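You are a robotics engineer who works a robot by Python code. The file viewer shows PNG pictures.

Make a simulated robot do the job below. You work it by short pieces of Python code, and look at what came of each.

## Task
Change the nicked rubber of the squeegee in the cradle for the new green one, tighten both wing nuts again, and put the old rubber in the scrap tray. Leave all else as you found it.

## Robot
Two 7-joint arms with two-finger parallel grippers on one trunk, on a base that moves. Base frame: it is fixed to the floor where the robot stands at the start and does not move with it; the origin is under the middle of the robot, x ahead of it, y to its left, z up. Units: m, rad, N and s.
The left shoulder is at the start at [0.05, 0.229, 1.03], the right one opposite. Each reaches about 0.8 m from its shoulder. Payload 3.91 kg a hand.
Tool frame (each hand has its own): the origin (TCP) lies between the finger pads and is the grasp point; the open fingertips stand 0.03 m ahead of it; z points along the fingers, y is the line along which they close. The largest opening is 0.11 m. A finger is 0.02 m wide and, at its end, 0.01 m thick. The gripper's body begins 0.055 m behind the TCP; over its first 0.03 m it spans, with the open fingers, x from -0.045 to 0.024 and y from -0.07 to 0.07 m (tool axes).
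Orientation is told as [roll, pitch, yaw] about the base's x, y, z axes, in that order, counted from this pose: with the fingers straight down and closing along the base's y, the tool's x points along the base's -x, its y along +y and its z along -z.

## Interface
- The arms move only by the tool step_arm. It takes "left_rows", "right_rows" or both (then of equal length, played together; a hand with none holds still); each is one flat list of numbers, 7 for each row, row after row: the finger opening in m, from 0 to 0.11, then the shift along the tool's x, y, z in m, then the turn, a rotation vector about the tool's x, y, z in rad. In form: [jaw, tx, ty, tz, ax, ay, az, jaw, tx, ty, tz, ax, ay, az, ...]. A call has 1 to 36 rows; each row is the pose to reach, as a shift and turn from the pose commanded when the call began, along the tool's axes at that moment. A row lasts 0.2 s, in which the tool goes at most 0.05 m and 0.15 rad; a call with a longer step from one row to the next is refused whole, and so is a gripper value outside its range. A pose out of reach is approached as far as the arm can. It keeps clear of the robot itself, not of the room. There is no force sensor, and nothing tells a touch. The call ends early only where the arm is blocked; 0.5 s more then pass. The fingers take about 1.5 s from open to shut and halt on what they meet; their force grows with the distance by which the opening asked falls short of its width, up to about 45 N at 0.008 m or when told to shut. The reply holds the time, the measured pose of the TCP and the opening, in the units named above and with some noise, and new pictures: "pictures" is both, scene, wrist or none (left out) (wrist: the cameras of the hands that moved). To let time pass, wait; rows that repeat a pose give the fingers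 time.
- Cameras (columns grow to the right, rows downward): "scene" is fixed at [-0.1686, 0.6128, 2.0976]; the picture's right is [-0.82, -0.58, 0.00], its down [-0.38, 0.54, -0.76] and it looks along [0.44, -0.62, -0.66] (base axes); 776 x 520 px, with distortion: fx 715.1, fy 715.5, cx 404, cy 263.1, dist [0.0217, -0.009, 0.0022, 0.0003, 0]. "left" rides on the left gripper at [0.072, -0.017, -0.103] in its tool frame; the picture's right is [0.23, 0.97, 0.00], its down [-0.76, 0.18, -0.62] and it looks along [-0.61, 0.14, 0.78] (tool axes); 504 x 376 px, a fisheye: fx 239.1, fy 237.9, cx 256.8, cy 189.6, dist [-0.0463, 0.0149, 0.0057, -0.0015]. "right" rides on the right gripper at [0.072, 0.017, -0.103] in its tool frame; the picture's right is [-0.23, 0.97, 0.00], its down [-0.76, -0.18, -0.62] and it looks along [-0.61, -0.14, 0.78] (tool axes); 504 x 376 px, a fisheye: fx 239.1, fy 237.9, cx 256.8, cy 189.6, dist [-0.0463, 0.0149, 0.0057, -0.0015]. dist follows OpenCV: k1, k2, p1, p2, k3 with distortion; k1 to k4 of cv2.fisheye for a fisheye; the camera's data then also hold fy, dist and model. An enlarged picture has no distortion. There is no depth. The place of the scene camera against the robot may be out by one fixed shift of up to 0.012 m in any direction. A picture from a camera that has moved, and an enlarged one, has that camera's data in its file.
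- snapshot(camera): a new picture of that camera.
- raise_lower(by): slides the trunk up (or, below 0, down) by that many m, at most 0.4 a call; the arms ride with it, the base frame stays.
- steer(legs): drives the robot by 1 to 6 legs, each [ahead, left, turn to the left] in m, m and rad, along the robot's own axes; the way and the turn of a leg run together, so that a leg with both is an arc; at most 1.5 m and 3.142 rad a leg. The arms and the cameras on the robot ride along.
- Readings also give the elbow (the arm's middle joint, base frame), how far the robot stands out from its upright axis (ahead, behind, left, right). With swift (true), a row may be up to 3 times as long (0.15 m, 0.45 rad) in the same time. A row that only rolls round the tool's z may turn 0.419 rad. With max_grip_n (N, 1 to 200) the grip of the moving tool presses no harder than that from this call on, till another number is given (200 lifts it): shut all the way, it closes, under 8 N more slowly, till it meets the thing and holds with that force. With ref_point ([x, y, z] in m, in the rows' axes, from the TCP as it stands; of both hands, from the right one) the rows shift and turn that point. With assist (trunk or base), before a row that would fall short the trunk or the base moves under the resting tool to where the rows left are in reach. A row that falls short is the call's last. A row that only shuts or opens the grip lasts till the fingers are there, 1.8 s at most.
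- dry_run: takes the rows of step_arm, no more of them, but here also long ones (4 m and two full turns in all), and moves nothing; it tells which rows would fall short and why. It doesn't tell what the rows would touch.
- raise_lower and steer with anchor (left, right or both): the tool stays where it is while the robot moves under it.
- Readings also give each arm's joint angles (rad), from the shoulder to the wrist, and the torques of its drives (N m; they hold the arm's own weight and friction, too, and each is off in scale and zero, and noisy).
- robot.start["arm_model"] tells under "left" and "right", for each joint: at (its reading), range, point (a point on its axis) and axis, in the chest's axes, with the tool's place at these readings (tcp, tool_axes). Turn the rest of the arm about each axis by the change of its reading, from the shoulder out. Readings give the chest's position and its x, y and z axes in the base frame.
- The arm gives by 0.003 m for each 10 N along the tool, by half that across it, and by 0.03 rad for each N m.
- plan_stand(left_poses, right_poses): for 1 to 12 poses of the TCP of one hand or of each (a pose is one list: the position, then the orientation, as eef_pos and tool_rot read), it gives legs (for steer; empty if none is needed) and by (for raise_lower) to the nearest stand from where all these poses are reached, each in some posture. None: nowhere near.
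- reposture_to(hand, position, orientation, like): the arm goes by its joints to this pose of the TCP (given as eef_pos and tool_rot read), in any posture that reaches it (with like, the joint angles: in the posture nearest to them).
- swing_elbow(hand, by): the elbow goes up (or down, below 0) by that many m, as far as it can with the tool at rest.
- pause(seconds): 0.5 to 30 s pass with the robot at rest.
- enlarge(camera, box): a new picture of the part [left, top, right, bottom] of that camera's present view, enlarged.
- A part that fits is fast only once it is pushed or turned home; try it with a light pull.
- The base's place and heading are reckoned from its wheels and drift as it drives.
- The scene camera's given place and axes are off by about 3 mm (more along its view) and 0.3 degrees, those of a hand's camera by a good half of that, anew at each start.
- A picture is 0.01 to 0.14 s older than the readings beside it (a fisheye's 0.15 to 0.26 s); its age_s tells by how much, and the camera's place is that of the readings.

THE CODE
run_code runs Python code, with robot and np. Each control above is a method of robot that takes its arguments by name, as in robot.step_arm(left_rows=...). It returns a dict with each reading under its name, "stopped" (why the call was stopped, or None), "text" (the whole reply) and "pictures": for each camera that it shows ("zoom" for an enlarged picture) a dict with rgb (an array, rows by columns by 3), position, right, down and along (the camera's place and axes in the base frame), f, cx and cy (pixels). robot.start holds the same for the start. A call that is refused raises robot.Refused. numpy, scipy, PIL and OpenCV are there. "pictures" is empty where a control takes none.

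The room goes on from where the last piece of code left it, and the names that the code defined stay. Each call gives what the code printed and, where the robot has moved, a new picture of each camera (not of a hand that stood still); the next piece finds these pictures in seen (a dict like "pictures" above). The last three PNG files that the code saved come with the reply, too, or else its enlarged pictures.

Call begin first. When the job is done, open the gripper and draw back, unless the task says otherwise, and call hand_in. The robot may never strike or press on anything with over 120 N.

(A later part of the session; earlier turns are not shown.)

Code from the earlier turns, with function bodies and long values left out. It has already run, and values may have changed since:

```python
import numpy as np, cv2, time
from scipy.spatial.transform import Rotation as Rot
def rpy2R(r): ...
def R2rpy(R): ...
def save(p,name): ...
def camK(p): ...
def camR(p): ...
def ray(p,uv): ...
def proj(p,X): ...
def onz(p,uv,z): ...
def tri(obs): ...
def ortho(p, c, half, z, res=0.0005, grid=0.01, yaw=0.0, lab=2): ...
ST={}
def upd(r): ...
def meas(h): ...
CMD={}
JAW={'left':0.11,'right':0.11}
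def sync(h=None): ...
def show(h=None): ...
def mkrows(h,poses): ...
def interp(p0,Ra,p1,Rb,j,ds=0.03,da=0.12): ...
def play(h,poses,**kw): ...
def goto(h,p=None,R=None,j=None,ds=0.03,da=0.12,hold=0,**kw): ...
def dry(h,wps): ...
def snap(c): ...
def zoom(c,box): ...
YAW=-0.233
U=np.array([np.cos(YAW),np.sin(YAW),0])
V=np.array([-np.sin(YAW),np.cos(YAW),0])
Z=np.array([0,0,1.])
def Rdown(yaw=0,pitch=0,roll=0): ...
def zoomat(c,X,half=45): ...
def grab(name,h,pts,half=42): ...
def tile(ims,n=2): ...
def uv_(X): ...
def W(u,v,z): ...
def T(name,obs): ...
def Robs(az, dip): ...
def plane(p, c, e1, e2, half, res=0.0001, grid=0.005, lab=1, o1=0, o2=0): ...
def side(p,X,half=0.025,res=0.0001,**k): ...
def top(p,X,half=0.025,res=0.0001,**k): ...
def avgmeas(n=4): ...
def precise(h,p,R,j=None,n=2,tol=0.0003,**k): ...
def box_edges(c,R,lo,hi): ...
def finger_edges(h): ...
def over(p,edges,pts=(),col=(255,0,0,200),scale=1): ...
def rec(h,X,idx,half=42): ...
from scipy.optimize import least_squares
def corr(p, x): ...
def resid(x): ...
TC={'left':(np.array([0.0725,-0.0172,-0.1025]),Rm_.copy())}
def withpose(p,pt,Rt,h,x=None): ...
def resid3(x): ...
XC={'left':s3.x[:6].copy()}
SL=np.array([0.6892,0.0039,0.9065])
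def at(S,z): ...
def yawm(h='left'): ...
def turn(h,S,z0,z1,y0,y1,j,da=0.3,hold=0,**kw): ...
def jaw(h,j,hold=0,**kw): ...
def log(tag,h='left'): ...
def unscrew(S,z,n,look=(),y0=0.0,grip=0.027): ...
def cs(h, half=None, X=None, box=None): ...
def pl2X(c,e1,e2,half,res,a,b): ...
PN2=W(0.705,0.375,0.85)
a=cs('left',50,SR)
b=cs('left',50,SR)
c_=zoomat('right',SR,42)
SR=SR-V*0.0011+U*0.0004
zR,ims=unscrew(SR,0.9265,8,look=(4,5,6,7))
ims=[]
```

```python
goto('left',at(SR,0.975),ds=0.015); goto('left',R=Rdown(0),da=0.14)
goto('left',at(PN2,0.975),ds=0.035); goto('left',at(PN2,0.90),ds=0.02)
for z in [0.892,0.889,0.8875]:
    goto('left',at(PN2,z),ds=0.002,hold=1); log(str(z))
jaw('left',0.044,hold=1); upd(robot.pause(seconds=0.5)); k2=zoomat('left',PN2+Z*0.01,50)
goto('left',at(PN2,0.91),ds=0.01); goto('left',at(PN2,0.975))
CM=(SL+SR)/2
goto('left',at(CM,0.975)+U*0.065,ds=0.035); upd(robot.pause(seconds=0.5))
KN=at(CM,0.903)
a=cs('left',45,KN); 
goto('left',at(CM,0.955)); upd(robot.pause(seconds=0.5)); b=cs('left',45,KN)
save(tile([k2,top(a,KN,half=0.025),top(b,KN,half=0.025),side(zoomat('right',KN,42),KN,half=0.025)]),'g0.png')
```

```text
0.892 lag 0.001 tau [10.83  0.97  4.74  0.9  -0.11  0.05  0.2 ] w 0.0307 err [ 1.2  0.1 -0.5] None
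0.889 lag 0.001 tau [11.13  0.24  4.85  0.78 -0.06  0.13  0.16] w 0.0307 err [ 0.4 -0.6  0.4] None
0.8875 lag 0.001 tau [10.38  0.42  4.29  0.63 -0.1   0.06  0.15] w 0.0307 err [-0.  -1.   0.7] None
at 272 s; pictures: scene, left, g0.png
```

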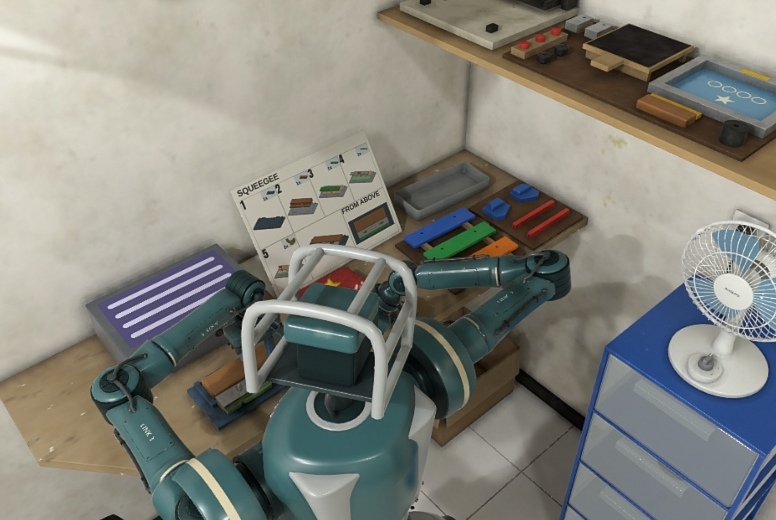

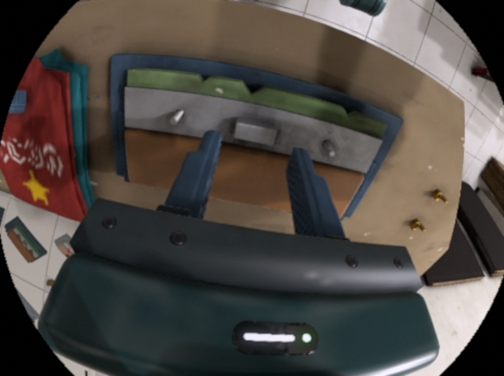

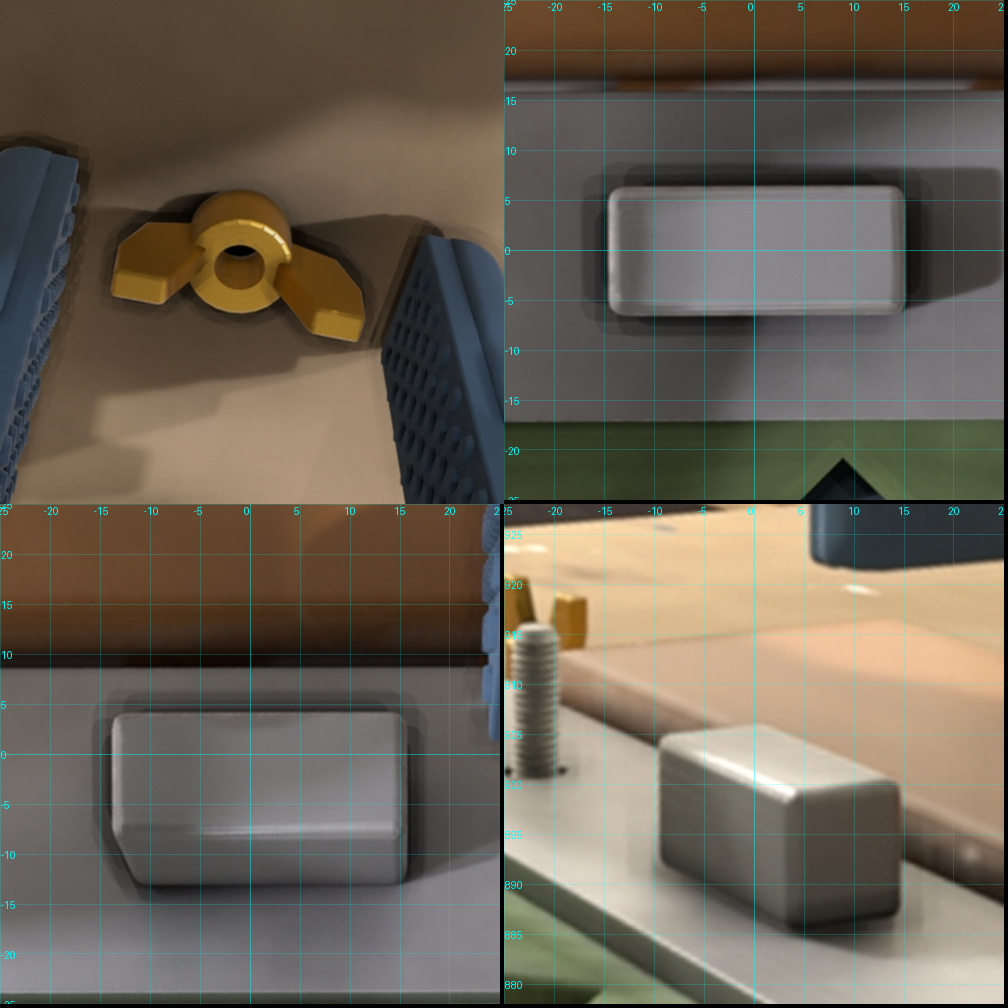

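```python
KX=CM-V*0.0004
goto('left',at(KX,0.935),ds=0.01); goto('left',at(KX,0.9225),ds=0.004,hold=1); log('down')
jaw('left',0.02,hold=1); log('shut')
ims=[]
for dz in [0.003,0.008,0.014,0.024]:
    goto('left',at(KX,0.9225+dz),ds=0.002,hold=1); upd(robot.pause(seconds=0.5)); log(str(dz))
    ims.append(side(zoomat('right',SR+V*0.02,60),SR+V*0.02,half=0.06,res=0.00024,grid=0.01,lab=1))
    if ST['left_joint torques'][0]>14.5: break
save(tile(ims),'g0.png')
strip_ref=[zoomat('left',S+Z*0.005,42) for S in (SL,SR)]; strip_ref_pose=CMD['left']
save(tile(strip_ref),'g1.png')
```

```text
down lag 0.001 tau [11.81 -0.41  4.62  0.54 -0.16  0.01  0.16] w 0.0439 err [ 1.1  0.6 -0.5] None
shut lag 0.001 tau [12.23 -0.26  4.76  0.63 -0.05  0.09  0.17] w 0.029 err [ 1.   0.5 -0.7] None
0.003 lag 0.001 tau [12.5  -0.36  4.98  0.48 -0.09  0.11  0.17] w 0.029 err [ 0.5 -0.3  0.3] None
0.008 lag 0.001 tau [12.46 -0.73  4.99  0.42 -0.07  0.11  0.16] w 0.029 err [-0.7  0.1 -0.2] None
0.014 lag 0.001 tau [12.44  0.09  5.17  0.43 -0.07  0.11  0.17] w 0.029 err [-0.4  0.6 -0.8] None
0.024 lag 0.001 tau [12.38 -0.49  5.07  0.39 -0.05  0.1   0.17] w 0.029 err [-0.4 -0.2  0.6] None
at 282 s; pictures: scene, left, g0.png, g1.png
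```

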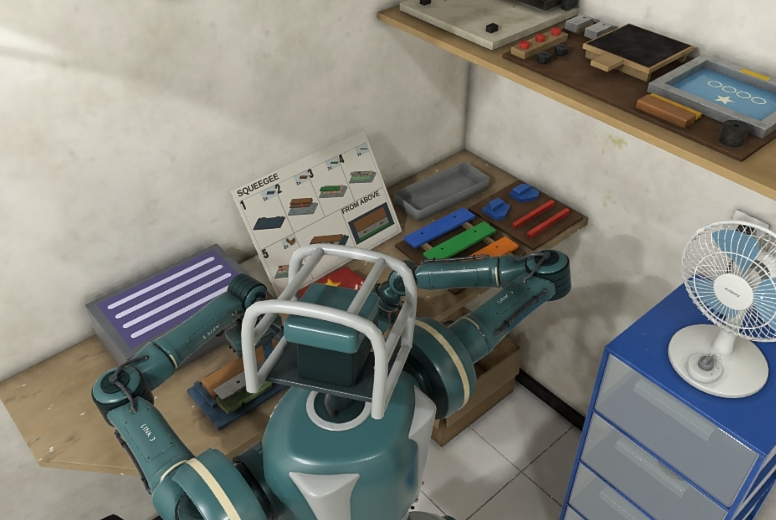

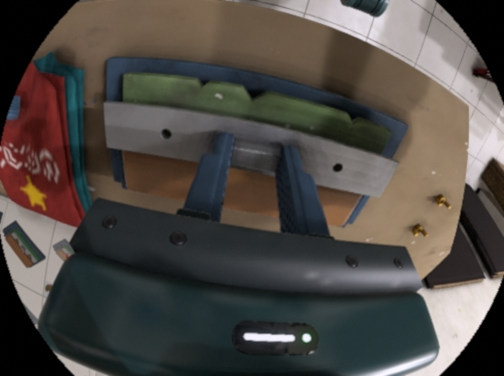

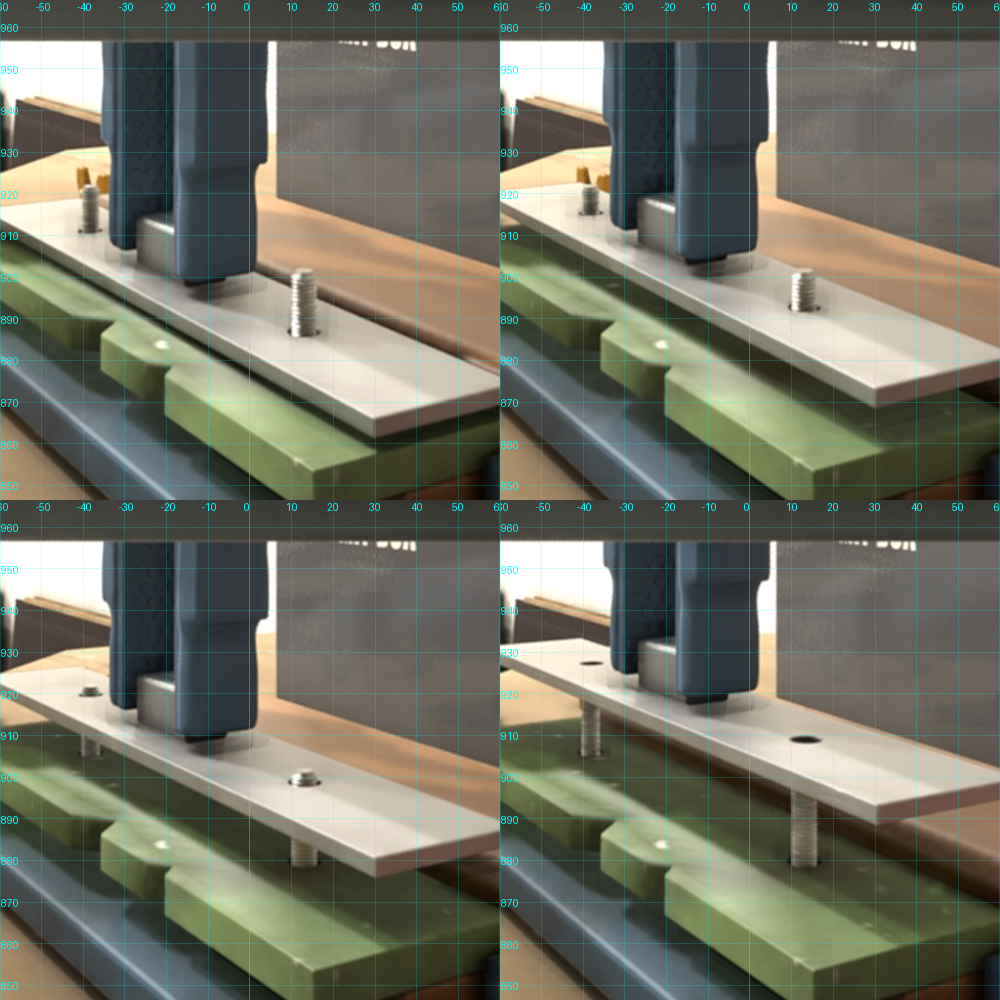

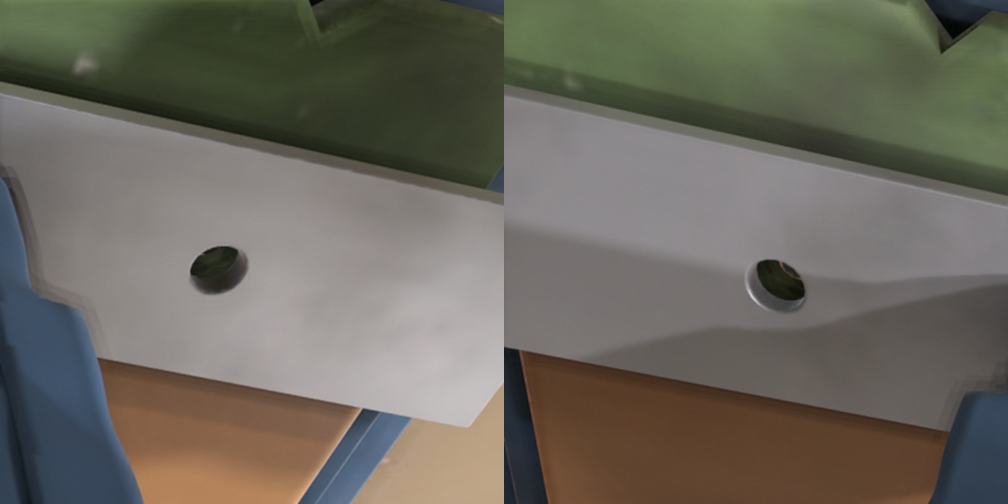

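```python
PS=W(0.70,0.29,0.85)
goto('left',at(KX,0.975),ds=0.015); goto('left',W(0.68,0.25,0.975),ds=0.03)
goto('left',at(PS,0.975),Rdown(np.pi/2),da=0.12)
goto('left',at(PS,0.90),ds=0.02); upd(robot.pause(seconds=0.5)); k1=cs('left')
save(plane(k1,W(0.70,0.29,0.866),-V,U,0.14,res=0.0005,grid=0.02,lab=2,o1=-0.29,o2=0.70),'g0.png'); log('above')
```

```text
above lag -0.001 tau [12.53  0.23  5.16  0.74 -0.06  0.1   0.17] w 0.029 err [0.1 0.4 0.9] None
at 289 s; pictures: scene, left, g0.png
```

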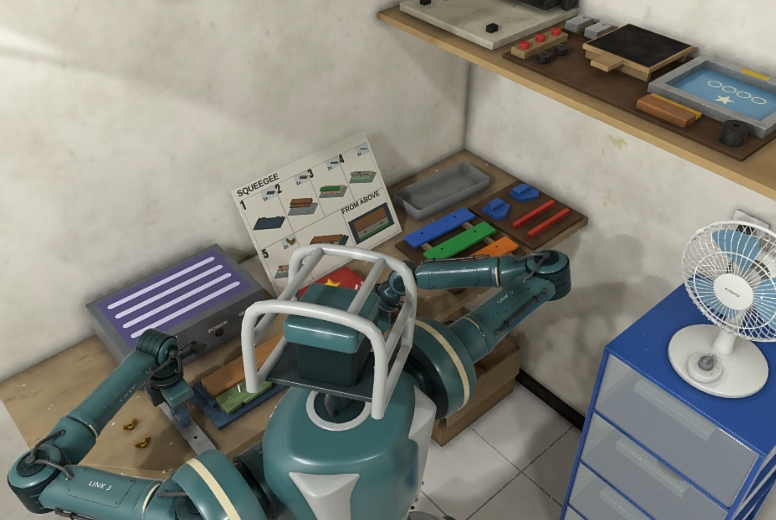

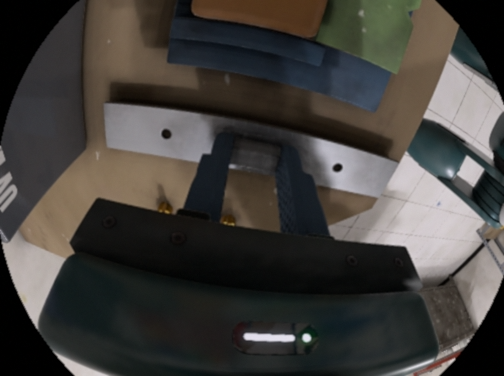

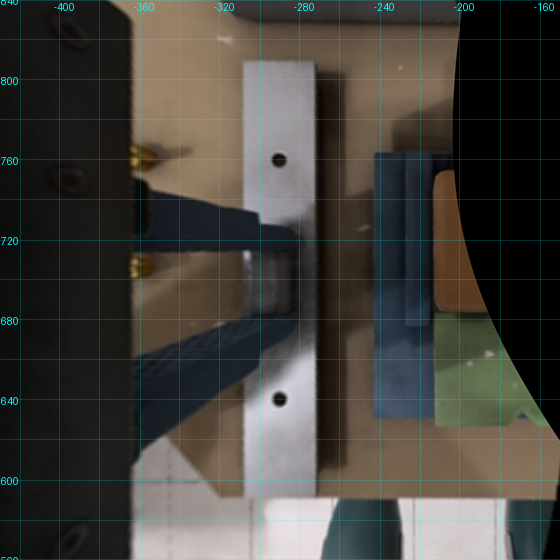

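```python
for z in [0.891,0.888,0.886,0.885]:
    goto('left',at(PS,z),ds=0.003,hold=1); log(str(z))
    if ST['left_joint torques'][0]<11.0: break
zS=CMD['left'][0][2]
jaw('left',0.046,hold=1); goto('left',at(PS,0.91),ds=0.01); goto('left',at(PS,0.975))
goto('left',at(CM,0.975)+U*0.085,Rdown(0),da=0.14,j=0.08); upd(robot.pause(seconds=0.5))
RB=at(CM,0.887)
ra=[cs('left',60,X) for X in (RB+V*0.07,RB,RB-V*0.07)]
ims=[plane(p,X,-V,U,0.045,res=0.00015,grid=0.005,lab=2,o1=-X@V,o2=X@U) for p,X in zip(ra,(RB+V*0.07,RB,RB-V*0.07))]
save(tile(ims,3),'g0.png')
X=RB-V*0.109
save(plane(zoomat('right',X,60),X,U,Z,(0.06,0.04),res=0.00012,grid=0.005,lab=2,o1=X@U,o2=X[2]),'g1.png')
```

```text
0.891 lag -0.001 tau [11.79 -0.1   4.88  0.85 -0.16  0.03  0.17] w 0.029 err [-0.1  0.6  0.4] None
0.888 lag -0.002 tau [12.14  0.03  4.95  0.52  0.03  0.25  0.15] w 0.029 err [-0.2  0.7 -1.4] None
0.886 lag -0.001 tau [10.73  0.22  3.73  0.46 -0.09 -0.11  0.15] w 0.029 err [-0.   0.4  0.6] None
at 297 s; pictures: scene, left, g0.png, g1.png
```

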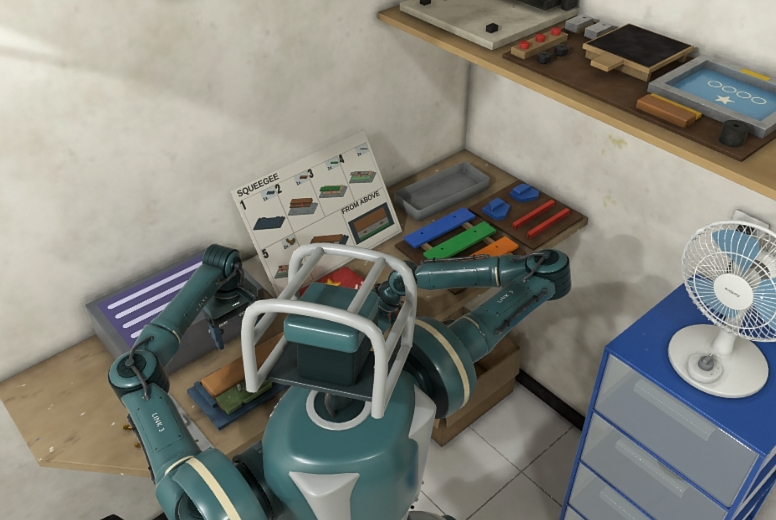

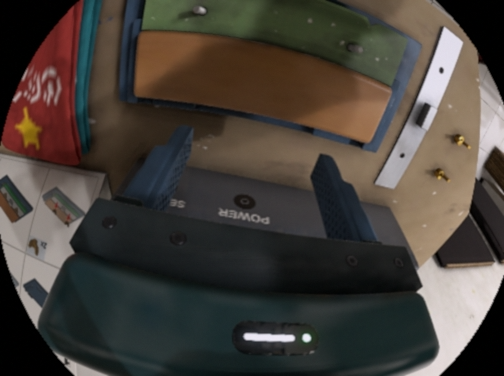

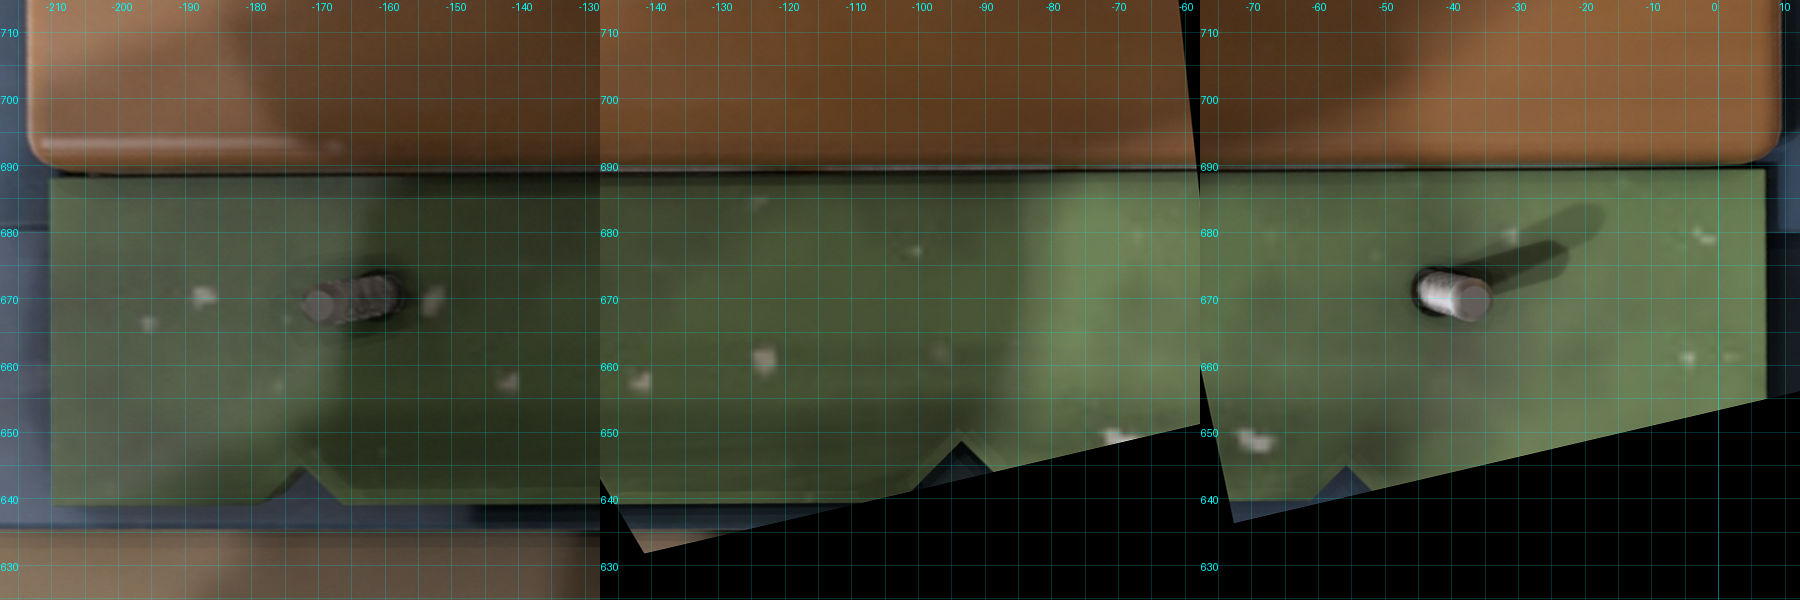

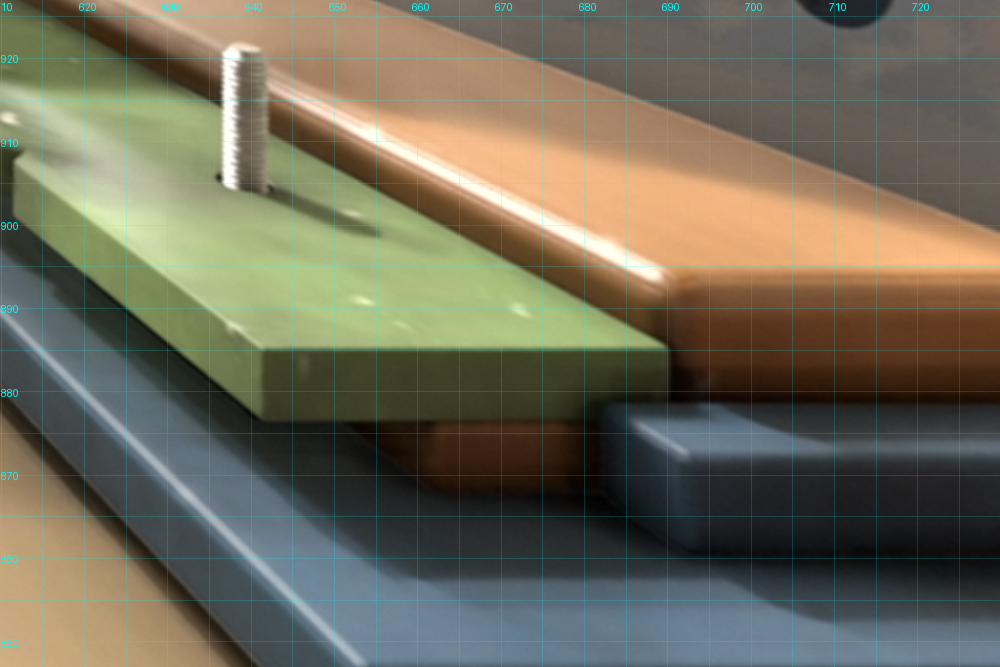

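```python
Xc=W(0.630,-0.035,0.86)
goto('left',W(0.70,0.06,0.965),Rdown(0)); upd(robot.pause(seconds=0.5)); v1=cs('left',42,Xc)
goto('left',W(0.63,0.13,0.975),Rdown(0)); upd(robot.pause(seconds=0.5)); v2=cs('left',42,Xc)
v3=zoomat('right',Xc,42)
save(tile([plane(p,Xc,-V,U,0.025,res=0.0001,grid=0.005,lab=2,o1=-Xc@V,o2=Xc@U) for p in (v1,v2,v3)],3),'g0.png')
pf=W(0.615,0.12,0.895)
goto('left',W(0.60,0.12,0.96),Rdown(1.25),j=0.02,da=0.14); goto('left',W(0.60,0.12,0.893),ds=0.015); upd(robot.pause(seconds=0.5))
pt,Rt=CMD['left']
f1=zoomat('right',pt-Z*-0.01,55)
save(plane(f1,pt,Rt[:,1]*np.sign(np.cross(Rt[:,1],Z)@(f1['position']-pt)),Z,(0.06,0.06),res=0.00015,grid=0.005,lab=2),'g1.png')
```

```text
at 304 s; pictures: scene, left, g0.png, g1.png
```

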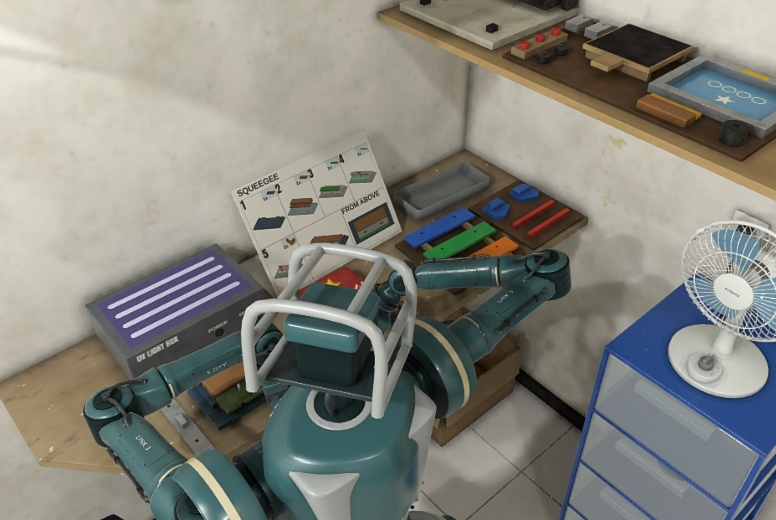

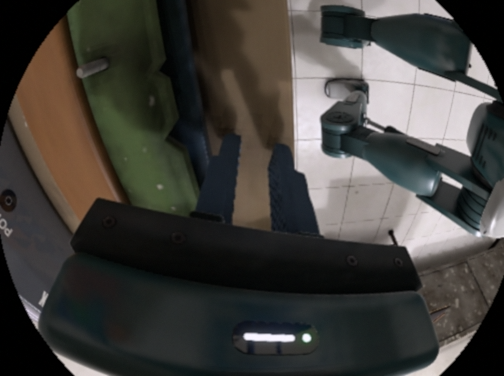

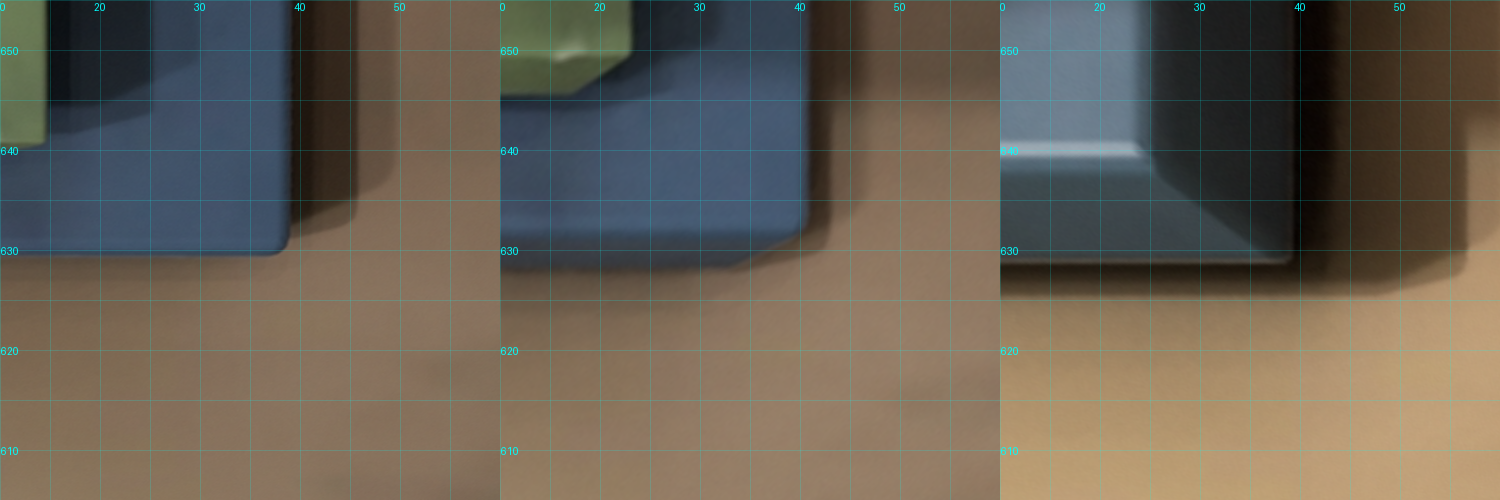

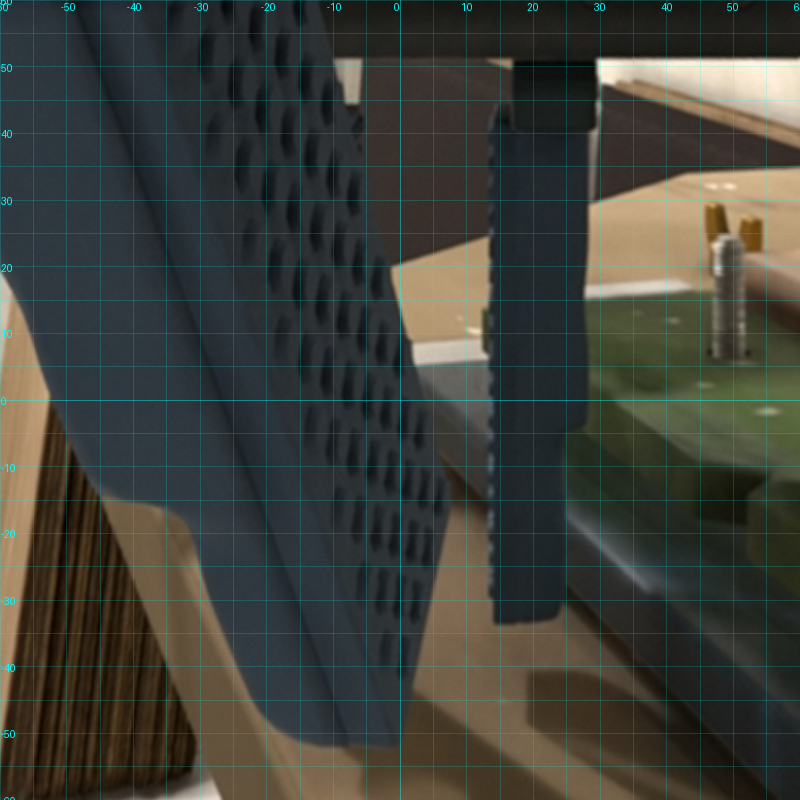

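```python
goto('left',W(0.60,0.12,0.97),ds=0.02)
Rv=Robs(0,np.radians(60))
print(dry('left',[(W(0.56,0.11,0.97),Rdown(0)),(W(0.56,0.11,0.93),Rv)]))
goto('left',W(0.58,0.16,0.97),Rdown(0),j=0.09,da=0.14)
goto('left',W(0.565,0.14,0.93),Rv); upd(robot.pause(seconds=0.5)); show('left')
Xf=W(0.63,0.10,0.87)
f1=cs('left',(110,110),Xf)
save(plane(f1,Xf,-V,Z,(0.15,0.05),res=0.0002,grid=0.01,lab=2,o1=-0.10,o2=0.87),'g0.png')
f2=cs('left',50,Xf)
save(plane(f2,Xf,-V,Z,(0.06,0.04),res=0.0001,grid=0.005,lab=2,o1=-0.10,o2=0.87),'g1.png')
```

```text
every row is in reach
left pos [0.5805 0.0059 0.9286] rpy [-0.003 -0.522 -0.236] w 0.0901 err mm [-1.6  0.1 -1.4] rot [-0.002  0.002 -0.004]
   q [ 1.593  0.08  -1.707  2.19  -2.08   1.716 -1.037] tau [ 9.13  0.61  4.23  0.22 -0.46  0.35  0.15] elb [0.6831 0.2557 1.1328]
   t 309.7 stopped None base [0.2784, 0.1115, -0.233] chest [0.2784, 0.1109, 1.1268]
at 310 s; pictures: scene, left, g0.png, g1.png
```

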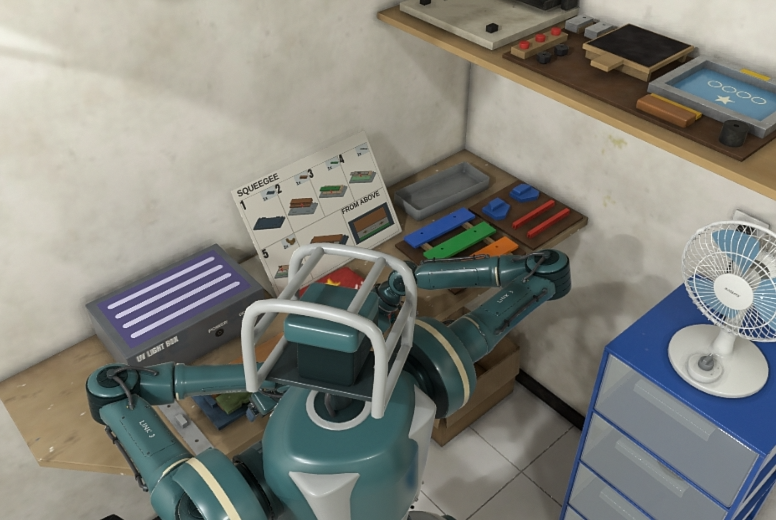

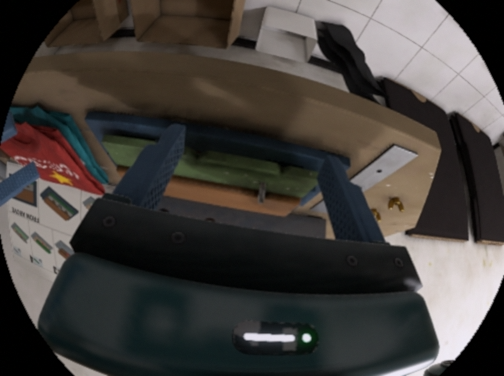

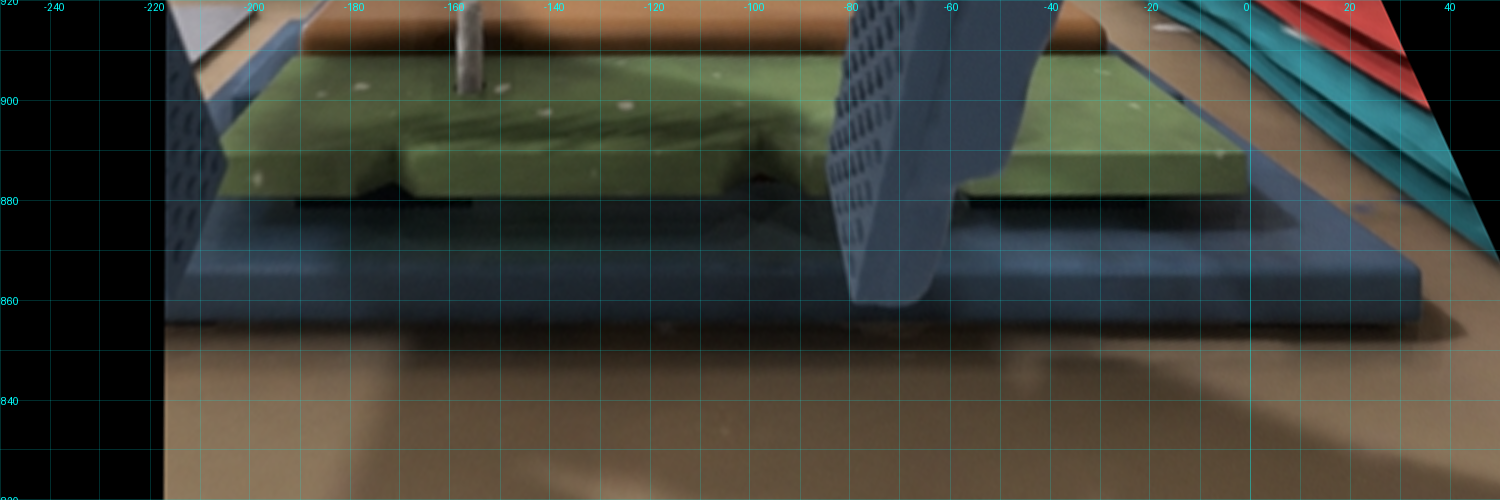

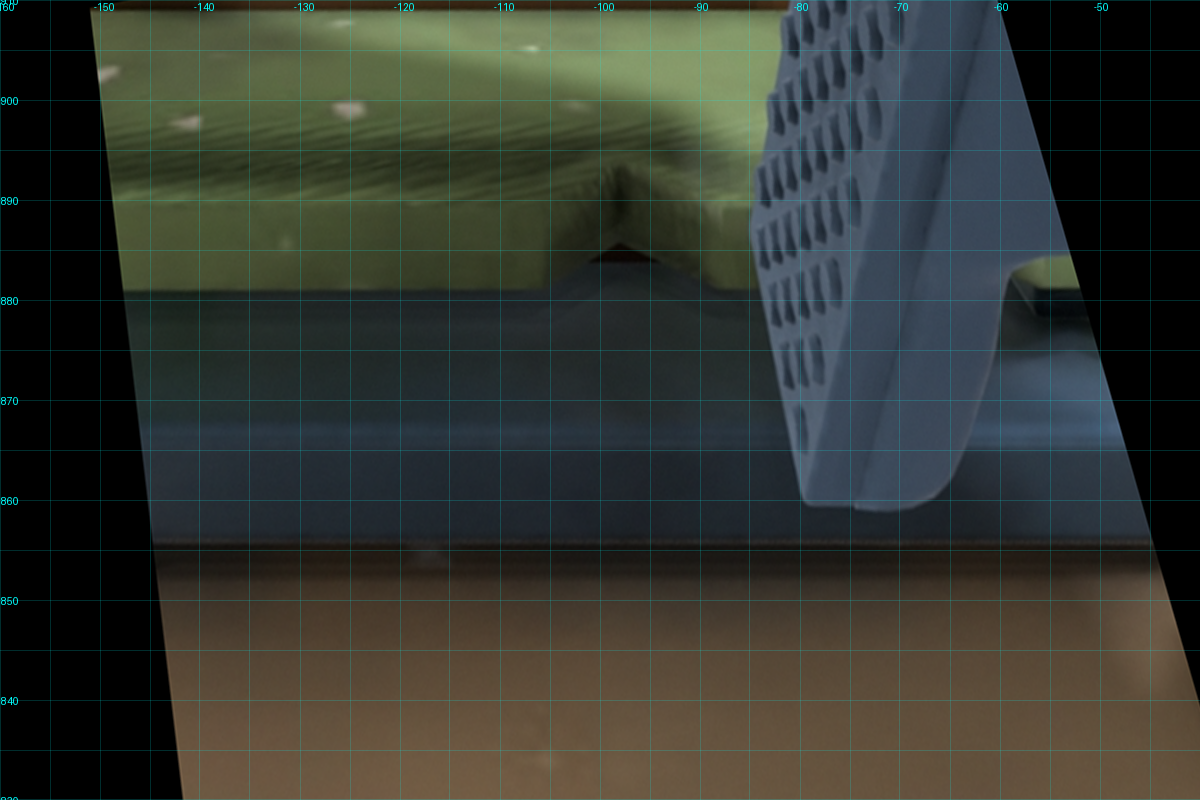

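```python
goto('left',W(0.60,0.20,0.98),Rdown(0)); goto('left',W(0.667,0.32,0.99),j=0.0,ds=0.03)
pc,Rc=CMD['right']
goto('right',pc+Z*0.05); goto('right',at(SR,0.99),Rdown(0),j=0.06); upd(robot.pause(seconds=0.5)); show('right')
calR=[];seqR=[]
def yawto(h,p,y0,y1):
    for yy in np.linspace(y0,y1,int(abs(y1-y0)/2)+2)[1:]: goto(h,p,Rdown(yy),da=0.14)
ly=0
for z,yaws in [(0.95,[0,-1.0,1.57,3.14]),(1.01,[3.14,1.57,0])]:
    for y in yaws:
        yawto('right',at(SR,z),ly,y); ly=y
        upd(robot.pause(seconds=0.6))
        pm,Rm=meas('right'); print(z,y,np.round((pm-CMD['right'][0])*1000,1),np.round(Rot.from_matrix(Rm@CMD['right'][1].T).as_rotvec(),4),ST['right_joint angles'][6],ST['stopped'])
        calR.append(rec('right',SR,1)); seqR.append(CMD['right'])
        s=snap('right'); uv=proj(s,SL)
        if 45<uv[0]<460 and 30<uv[1]<195: calR.append(rec('right',SL,0)); seqR.append(CMD['right'])
print(len(calR),[p['idx'] for p in calR])
save(tile([top(p,[SL,SR][p['idx']],half=0.006,res=0.00004,grid=0.001,lab=2) for p in calR],5),'c0.png')
```

```text
right pos [ 0.66   -0.1144  0.9907] rpy [ 0.005 -0.001 -0.228] w 0.0603 err mm [-1.7 -1.1  0.7] rot [ 0.005 -0.002  0.005]
   q [ 1.433  0.632 -1.223  1.89   1.546 -1.852  1.227] tau [12.17  0.57  6.46  0.37 -0.03  0.05 -0.07] elb [ 0.4882 -0.3491  1.1001]
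   t 316.4 stopped None base [0.2784, 0.1115, -0.233] chest [0.2789, 0.1112, 1.1266]
0.95 0 [-2.8 -2.4  1.3] [ 0.0046 -0.0021  0.005 ] 1.22 None
0.95 -1.0 [-2.3 -2.5 -0.1] [-0.0018 -0.0038  0.005 ] 2.22 None
0.95 1.57 [-0.4 -2.7  0.4] [ 0.002  -0.0046  0.002 ] -0.344 None
0.95 3.14 [-1.4 -2.6  0.5] [ 0.0001 -0.0041  0.004 ] -1.915 None
1.01 3.14 [-1.8 -2.1  1.8] [ 0.0001 -0.0041  0.004 ] -1.908 None
1.01 1.57 [-3.1 -0.8  0.7] [ 0.0001 -0.0041  0.008 ] -0.339 None
1.01 0 [-2.5  0.2  1.3] [-0.0024 -0.0015  0.007 ] 1.232 None
11 [1, 0, 1, 1, 1, 0, 1, 0, 1, 1, 0]
at 337 s; pictures: scene, right, left, c0.png
```

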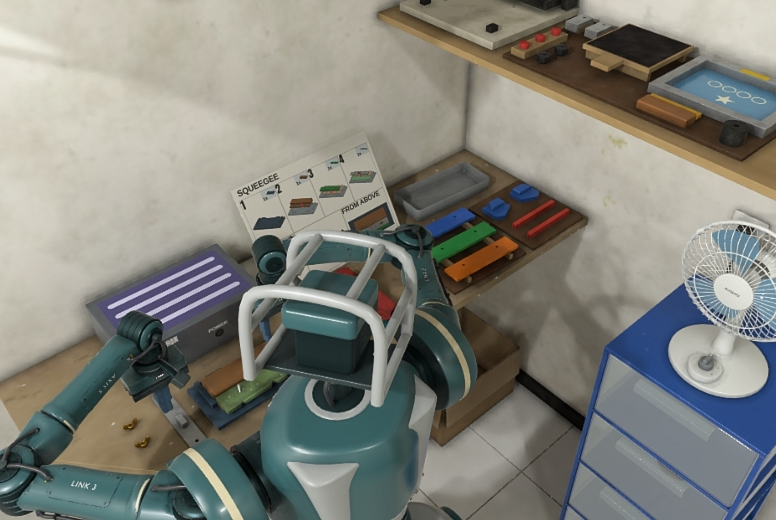

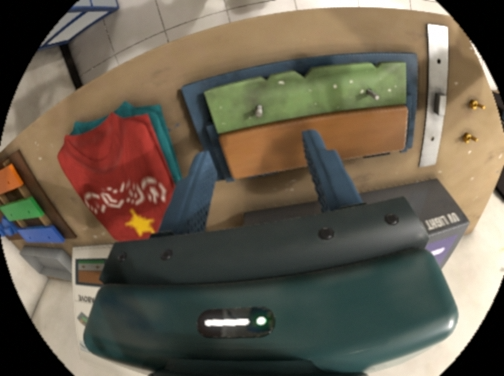

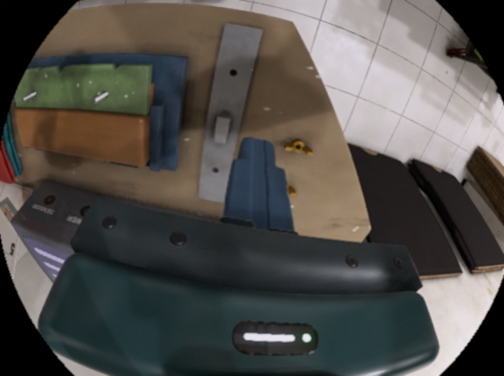

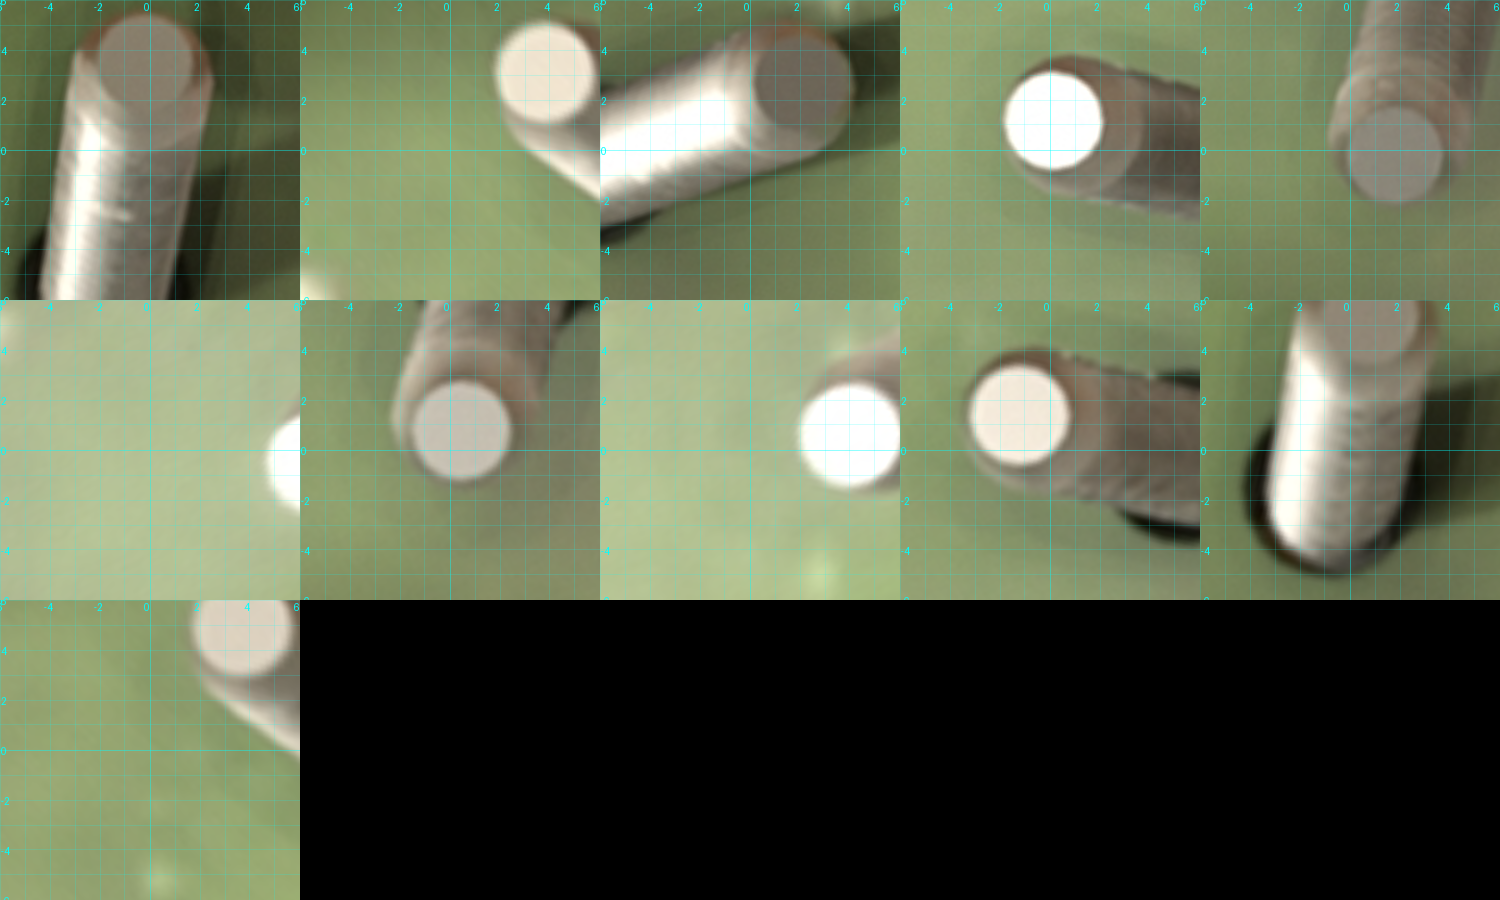

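```python
px=[(146,62),(245,73),(203,83),(154,120),(194,155),(315,163),(162,131),(250,135),(119,115),(168,16),(242,28)]
for p,(a,b) in zip(calR,px):
    X=[SL,SR][p['idx']]+(-V)*(a-150)*4e-5+U*(150-b)*4e-5
    p['uv']=proj(p,X)
rel=[(p['tool'][1].T@(p['position']-p['tool'][0]),p['tool'][1].T@camR(p)) for p in calR]
TC['right']=(np.mean([a for a,b in rel],0),Rot.from_matrix(np.array([b for a,b in rel])).mean().as_matrix()); print(TC['right'])
def resid4(x):
    r=[]
    for p,(pc,Rc) in zip(calR,seqR):
        Rt=Rot.from_rotvec(x[12:15]).as_matrix()@Rc
        q=withpose(p,pc+x[9:12],Rt,'right',x[:6]); X=[SL+x[6:9],SR][p['idx']]
        d=ray(q,p['uv']); r+=list(np.cross(X-q['position'],d)/0.0003)
    return np.r_[r,x[:3]/0.002,x[3:6]/0.003,x[6:9]/0.0007,(x[9:12]-[-0.002,-0.0017,0.0008])/0.002,(x[12:15]-[0.001,-0.003,0.005])/0.002]
s4=least_squares(resid4,np.zeros(15),x_scale=0.001)
print(s4.x.reshape(-1,3)*1000)
print(np.round(np.linalg.norm(resid4(s4.x)[:33].reshape(-1,3),axis=1)*0.3,2))
print(np.sqrt(np.diag(np.linalg.inv(s4.jac.T@s4.jac))).reshape(-1,3)*1000)
```

```text
(array([ 0.072 ,  0.017 , -0.1033]), array([[-0.2279, -0.7611, -0.6073],
       [ 0.9737, -0.1779, -0.1425],
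       [ 0.0004, -0.6238,  0.7816]]))
[[-0.4177 -1.2891 -4.6662]
 [ 4.2498 -0.4069  0.0336]
 [-0.2489 -0.6713  0.6204]
 [-1.7207 -1.7073  3.6434]
 [ 2.3133 -1.2818  4.9092]]
[0.38 0.19 0.56 0.41 0.23 0.25 0.18 0.22 0.22 0.5  0.4 ]
[[0.412  0.9644 1.2688]
 [2.2629 2.1469 2.3417]
 [0.4032 0.5227 0.4081]
 [0.1721 0.1735 1.468 ]
 [1.6866 1.6944 1.9187]]
at 337 s; pictures: none, as the robot has not moved
```

```python
def resid5(x): return np.r_[resid4(x),(x[11]-0.001)/0.0003]
s5=least_squares(resid5,np.zeros(15),x_scale=0.001); print(s5.x.reshape(-1,3)*1000)
print(np.round(np.linalg.norm(resid4(s5.x)[:33].reshape(-1,3),axis=1)*0.3,2))
XC['right']=s5.x[:6].copy()
pc,Rc=CMD['right']; CMD['right']=(pc+s5.x[9:12],Rot.from_rotvec(s5.x[12:15]).as_matrix()@Rc)
vL,vR=0.2102,-0.0073; uG=0.666
goto('right',W(uG,vR-0.025,0.99),Rdown(0),j=0.0); 
goto('right',W(uG,vR-0.020,0.925),ds=0.02)
goto('left',W(uG,vL+0.020,0.99),Rdown(0)); goto('left',W(uG,vL+0.020,0.925),ds=0.02)
upd(robot.pause(seconds=0.5)); show()
def endviews():
    ims=[]
    for h,vv in (('left',vL),('right',vR)):
        X=W(uG,vv,0.886); p=cs(h,55,X)
        ims.append(plane(p,X,-V,U,0.035,res=0.0001,grid=0.005,lab=2,o1=-vv,o2=uG))
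    return ims
save(tile(endviews()),'g0.png')
```

```text
[[-0.4195  0.2012 -6.2557]
 [ 4.3575 -0.4028  0.03  ]
 [-0.2918 -0.8648  0.5604]
 [-1.7095 -1.6912  1.106 ]
 [ 2.2641 -1.2523  4.9115]]
[0.37 0.18 0.59 0.43 0.2  0.23 0.17 0.21 0.2  0.51 0.43]
left pos [0.7021 0.0695 0.9235] rpy [ 0.001  0.003 -0.234] w 0.0 err mm [ 0.9 -0.7 -1.5] rot [ 0.002  0.003 -0.001]
   q [ 1.403  0.449 -1.497  1.796 -1.714  1.607 -1.801] tau [11.85  0.19  4.8   0.92 -0.05  0.14  0.16] elb [0.6825 0.3691 1.1042]
right pos [ 0.6413 -0.1814  0.9248] rpy [-0.001 -0.003 -0.233] w 0.0001 err mm [-0.4 -1.1 -0.2] rot [-0.002 -0.003 -0.   ]
   q [ 1.312  0.866 -1.379  1.958  1.412 -1.628  1.07 ] tau [11.63  0.68  6.36  0.91 -0.07  0.   -0.03] elb [ 0.4254 -0.3912  1.1016]
   t 342.3 stopped None base [0.2784, 0.1115, -0.233] chest [0.2788, 0.11, 1.1529]
at 342 s; pictures: scene, right, left, g0.png
```

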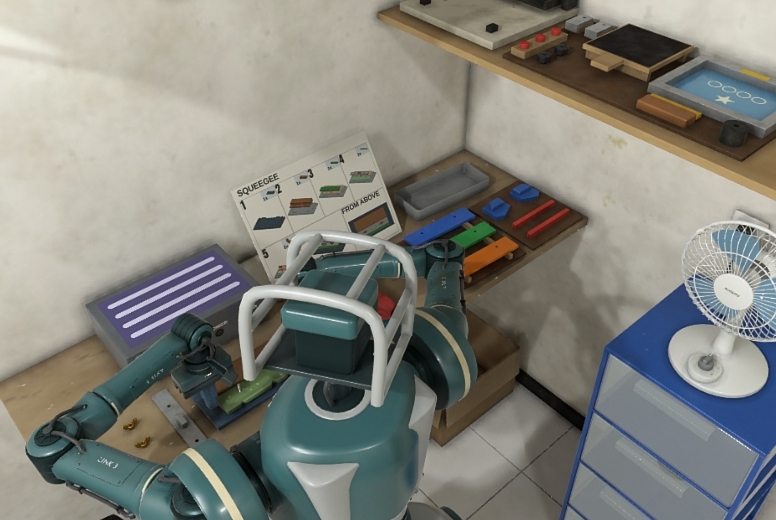

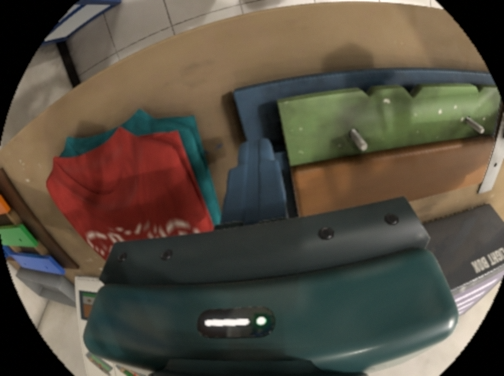

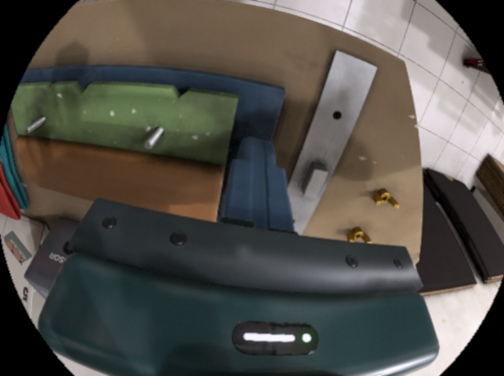

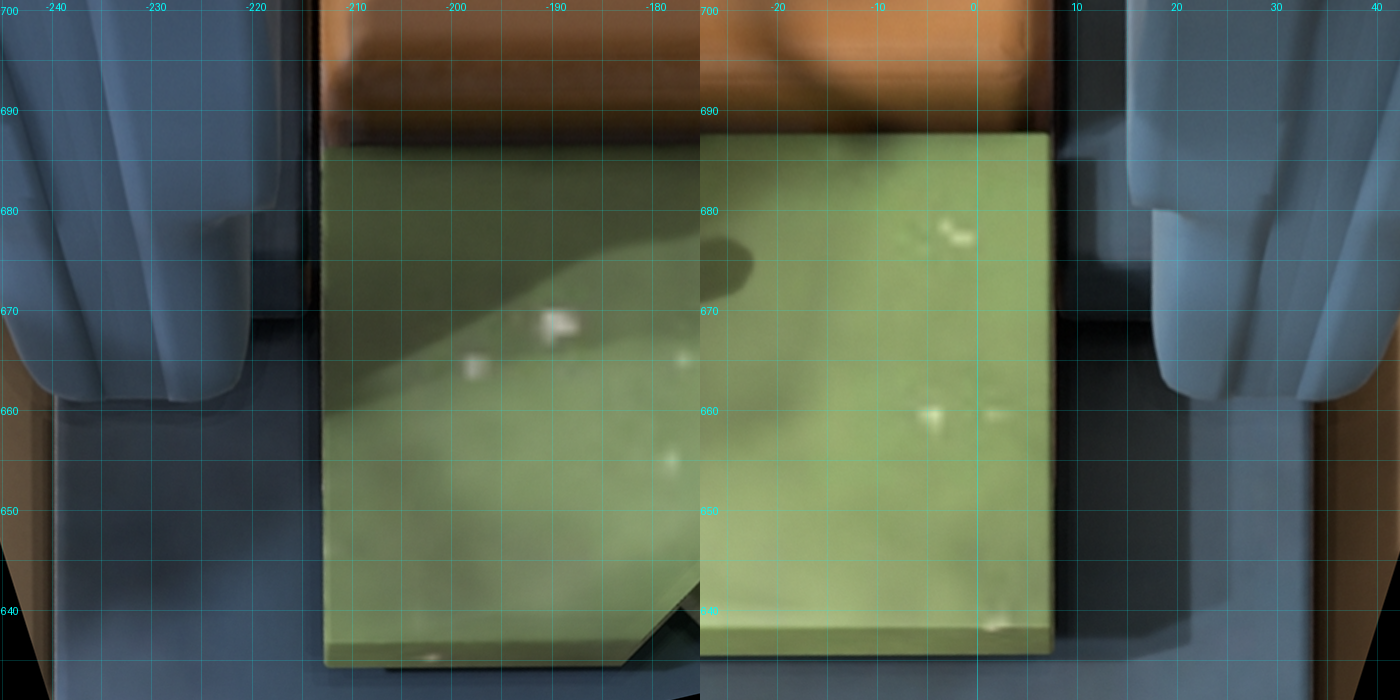

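```python
def both(pl,pr,ds=0.003,hold=1,Rl=None,Rr=None):
    pl=np.array(pl);pr=np.array(pr)
    n=max(1,int(np.ceil(max(np.linalg.norm(pl-CMD['left'][0]),np.linalg.norm(pr-CMD['right'][0]))/ds)))
    assert n+hold<=36
    P={}
    for h,p in (('left',pl),('right',pr)):
        p0,Ra=CMD[h]; ps=[(p0+(p-p0)*k/n,Ra,JAW[h]) for k in range(1,n+1)]; P[h]=ps+[ps[-1]]*hold
    r=upd(robot.step_arm(left_rows=mkrows('left',P['left']),right_rows=mkrows('right',P['right'])))
    if r['stopped']: print('STOPPED',r['stopped']); sync()
    else:
        for h in P: CMD[h]=P[h][-1][:2]
    return r
uG=0.664
cL=vL+0.020-0.0075; cR=vR-0.020+0.010   # TCP v at touch
both(W(uG,cL+0.006,0.9095),W(uG,cR-0.006,0.9095)); log('L');log('R','right')
both(W(uG,cL+0.0015,0.9095),W(uG,cR-0.0015,0.9095),ds=0.0015); upd(robot.pause(seconds=0.5)); log('L');log('R','right')
save(tile(endviews()),'g0.png')
```

```text
L lag -0.001 tau [11.3   0.36  4.56  1.28 -0.1   0.09  0.15] w 0.0 err [ 0.5 -0.   0. ] None
R lag 0.0 tau [11.24  1.44  6.37  1.22 -0.05  0.03 -0.02] w 0.0001 err [-0.5 -0.1 -0.3] None
L lag -0.001 tau [11.58  0.33  4.77  1.02 -0.08  0.12  0.18] w 0.0 err [ 0.7 -0.3 -1.3] None
R lag 0.0 tau [11.35  1.15  6.38  1.05 -0.07  0.02 -0.07] w 0.0001 err [ 0.4 -0.1 -0.9] None
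at 345 s; pictures: scene, right, left, g0.png
```

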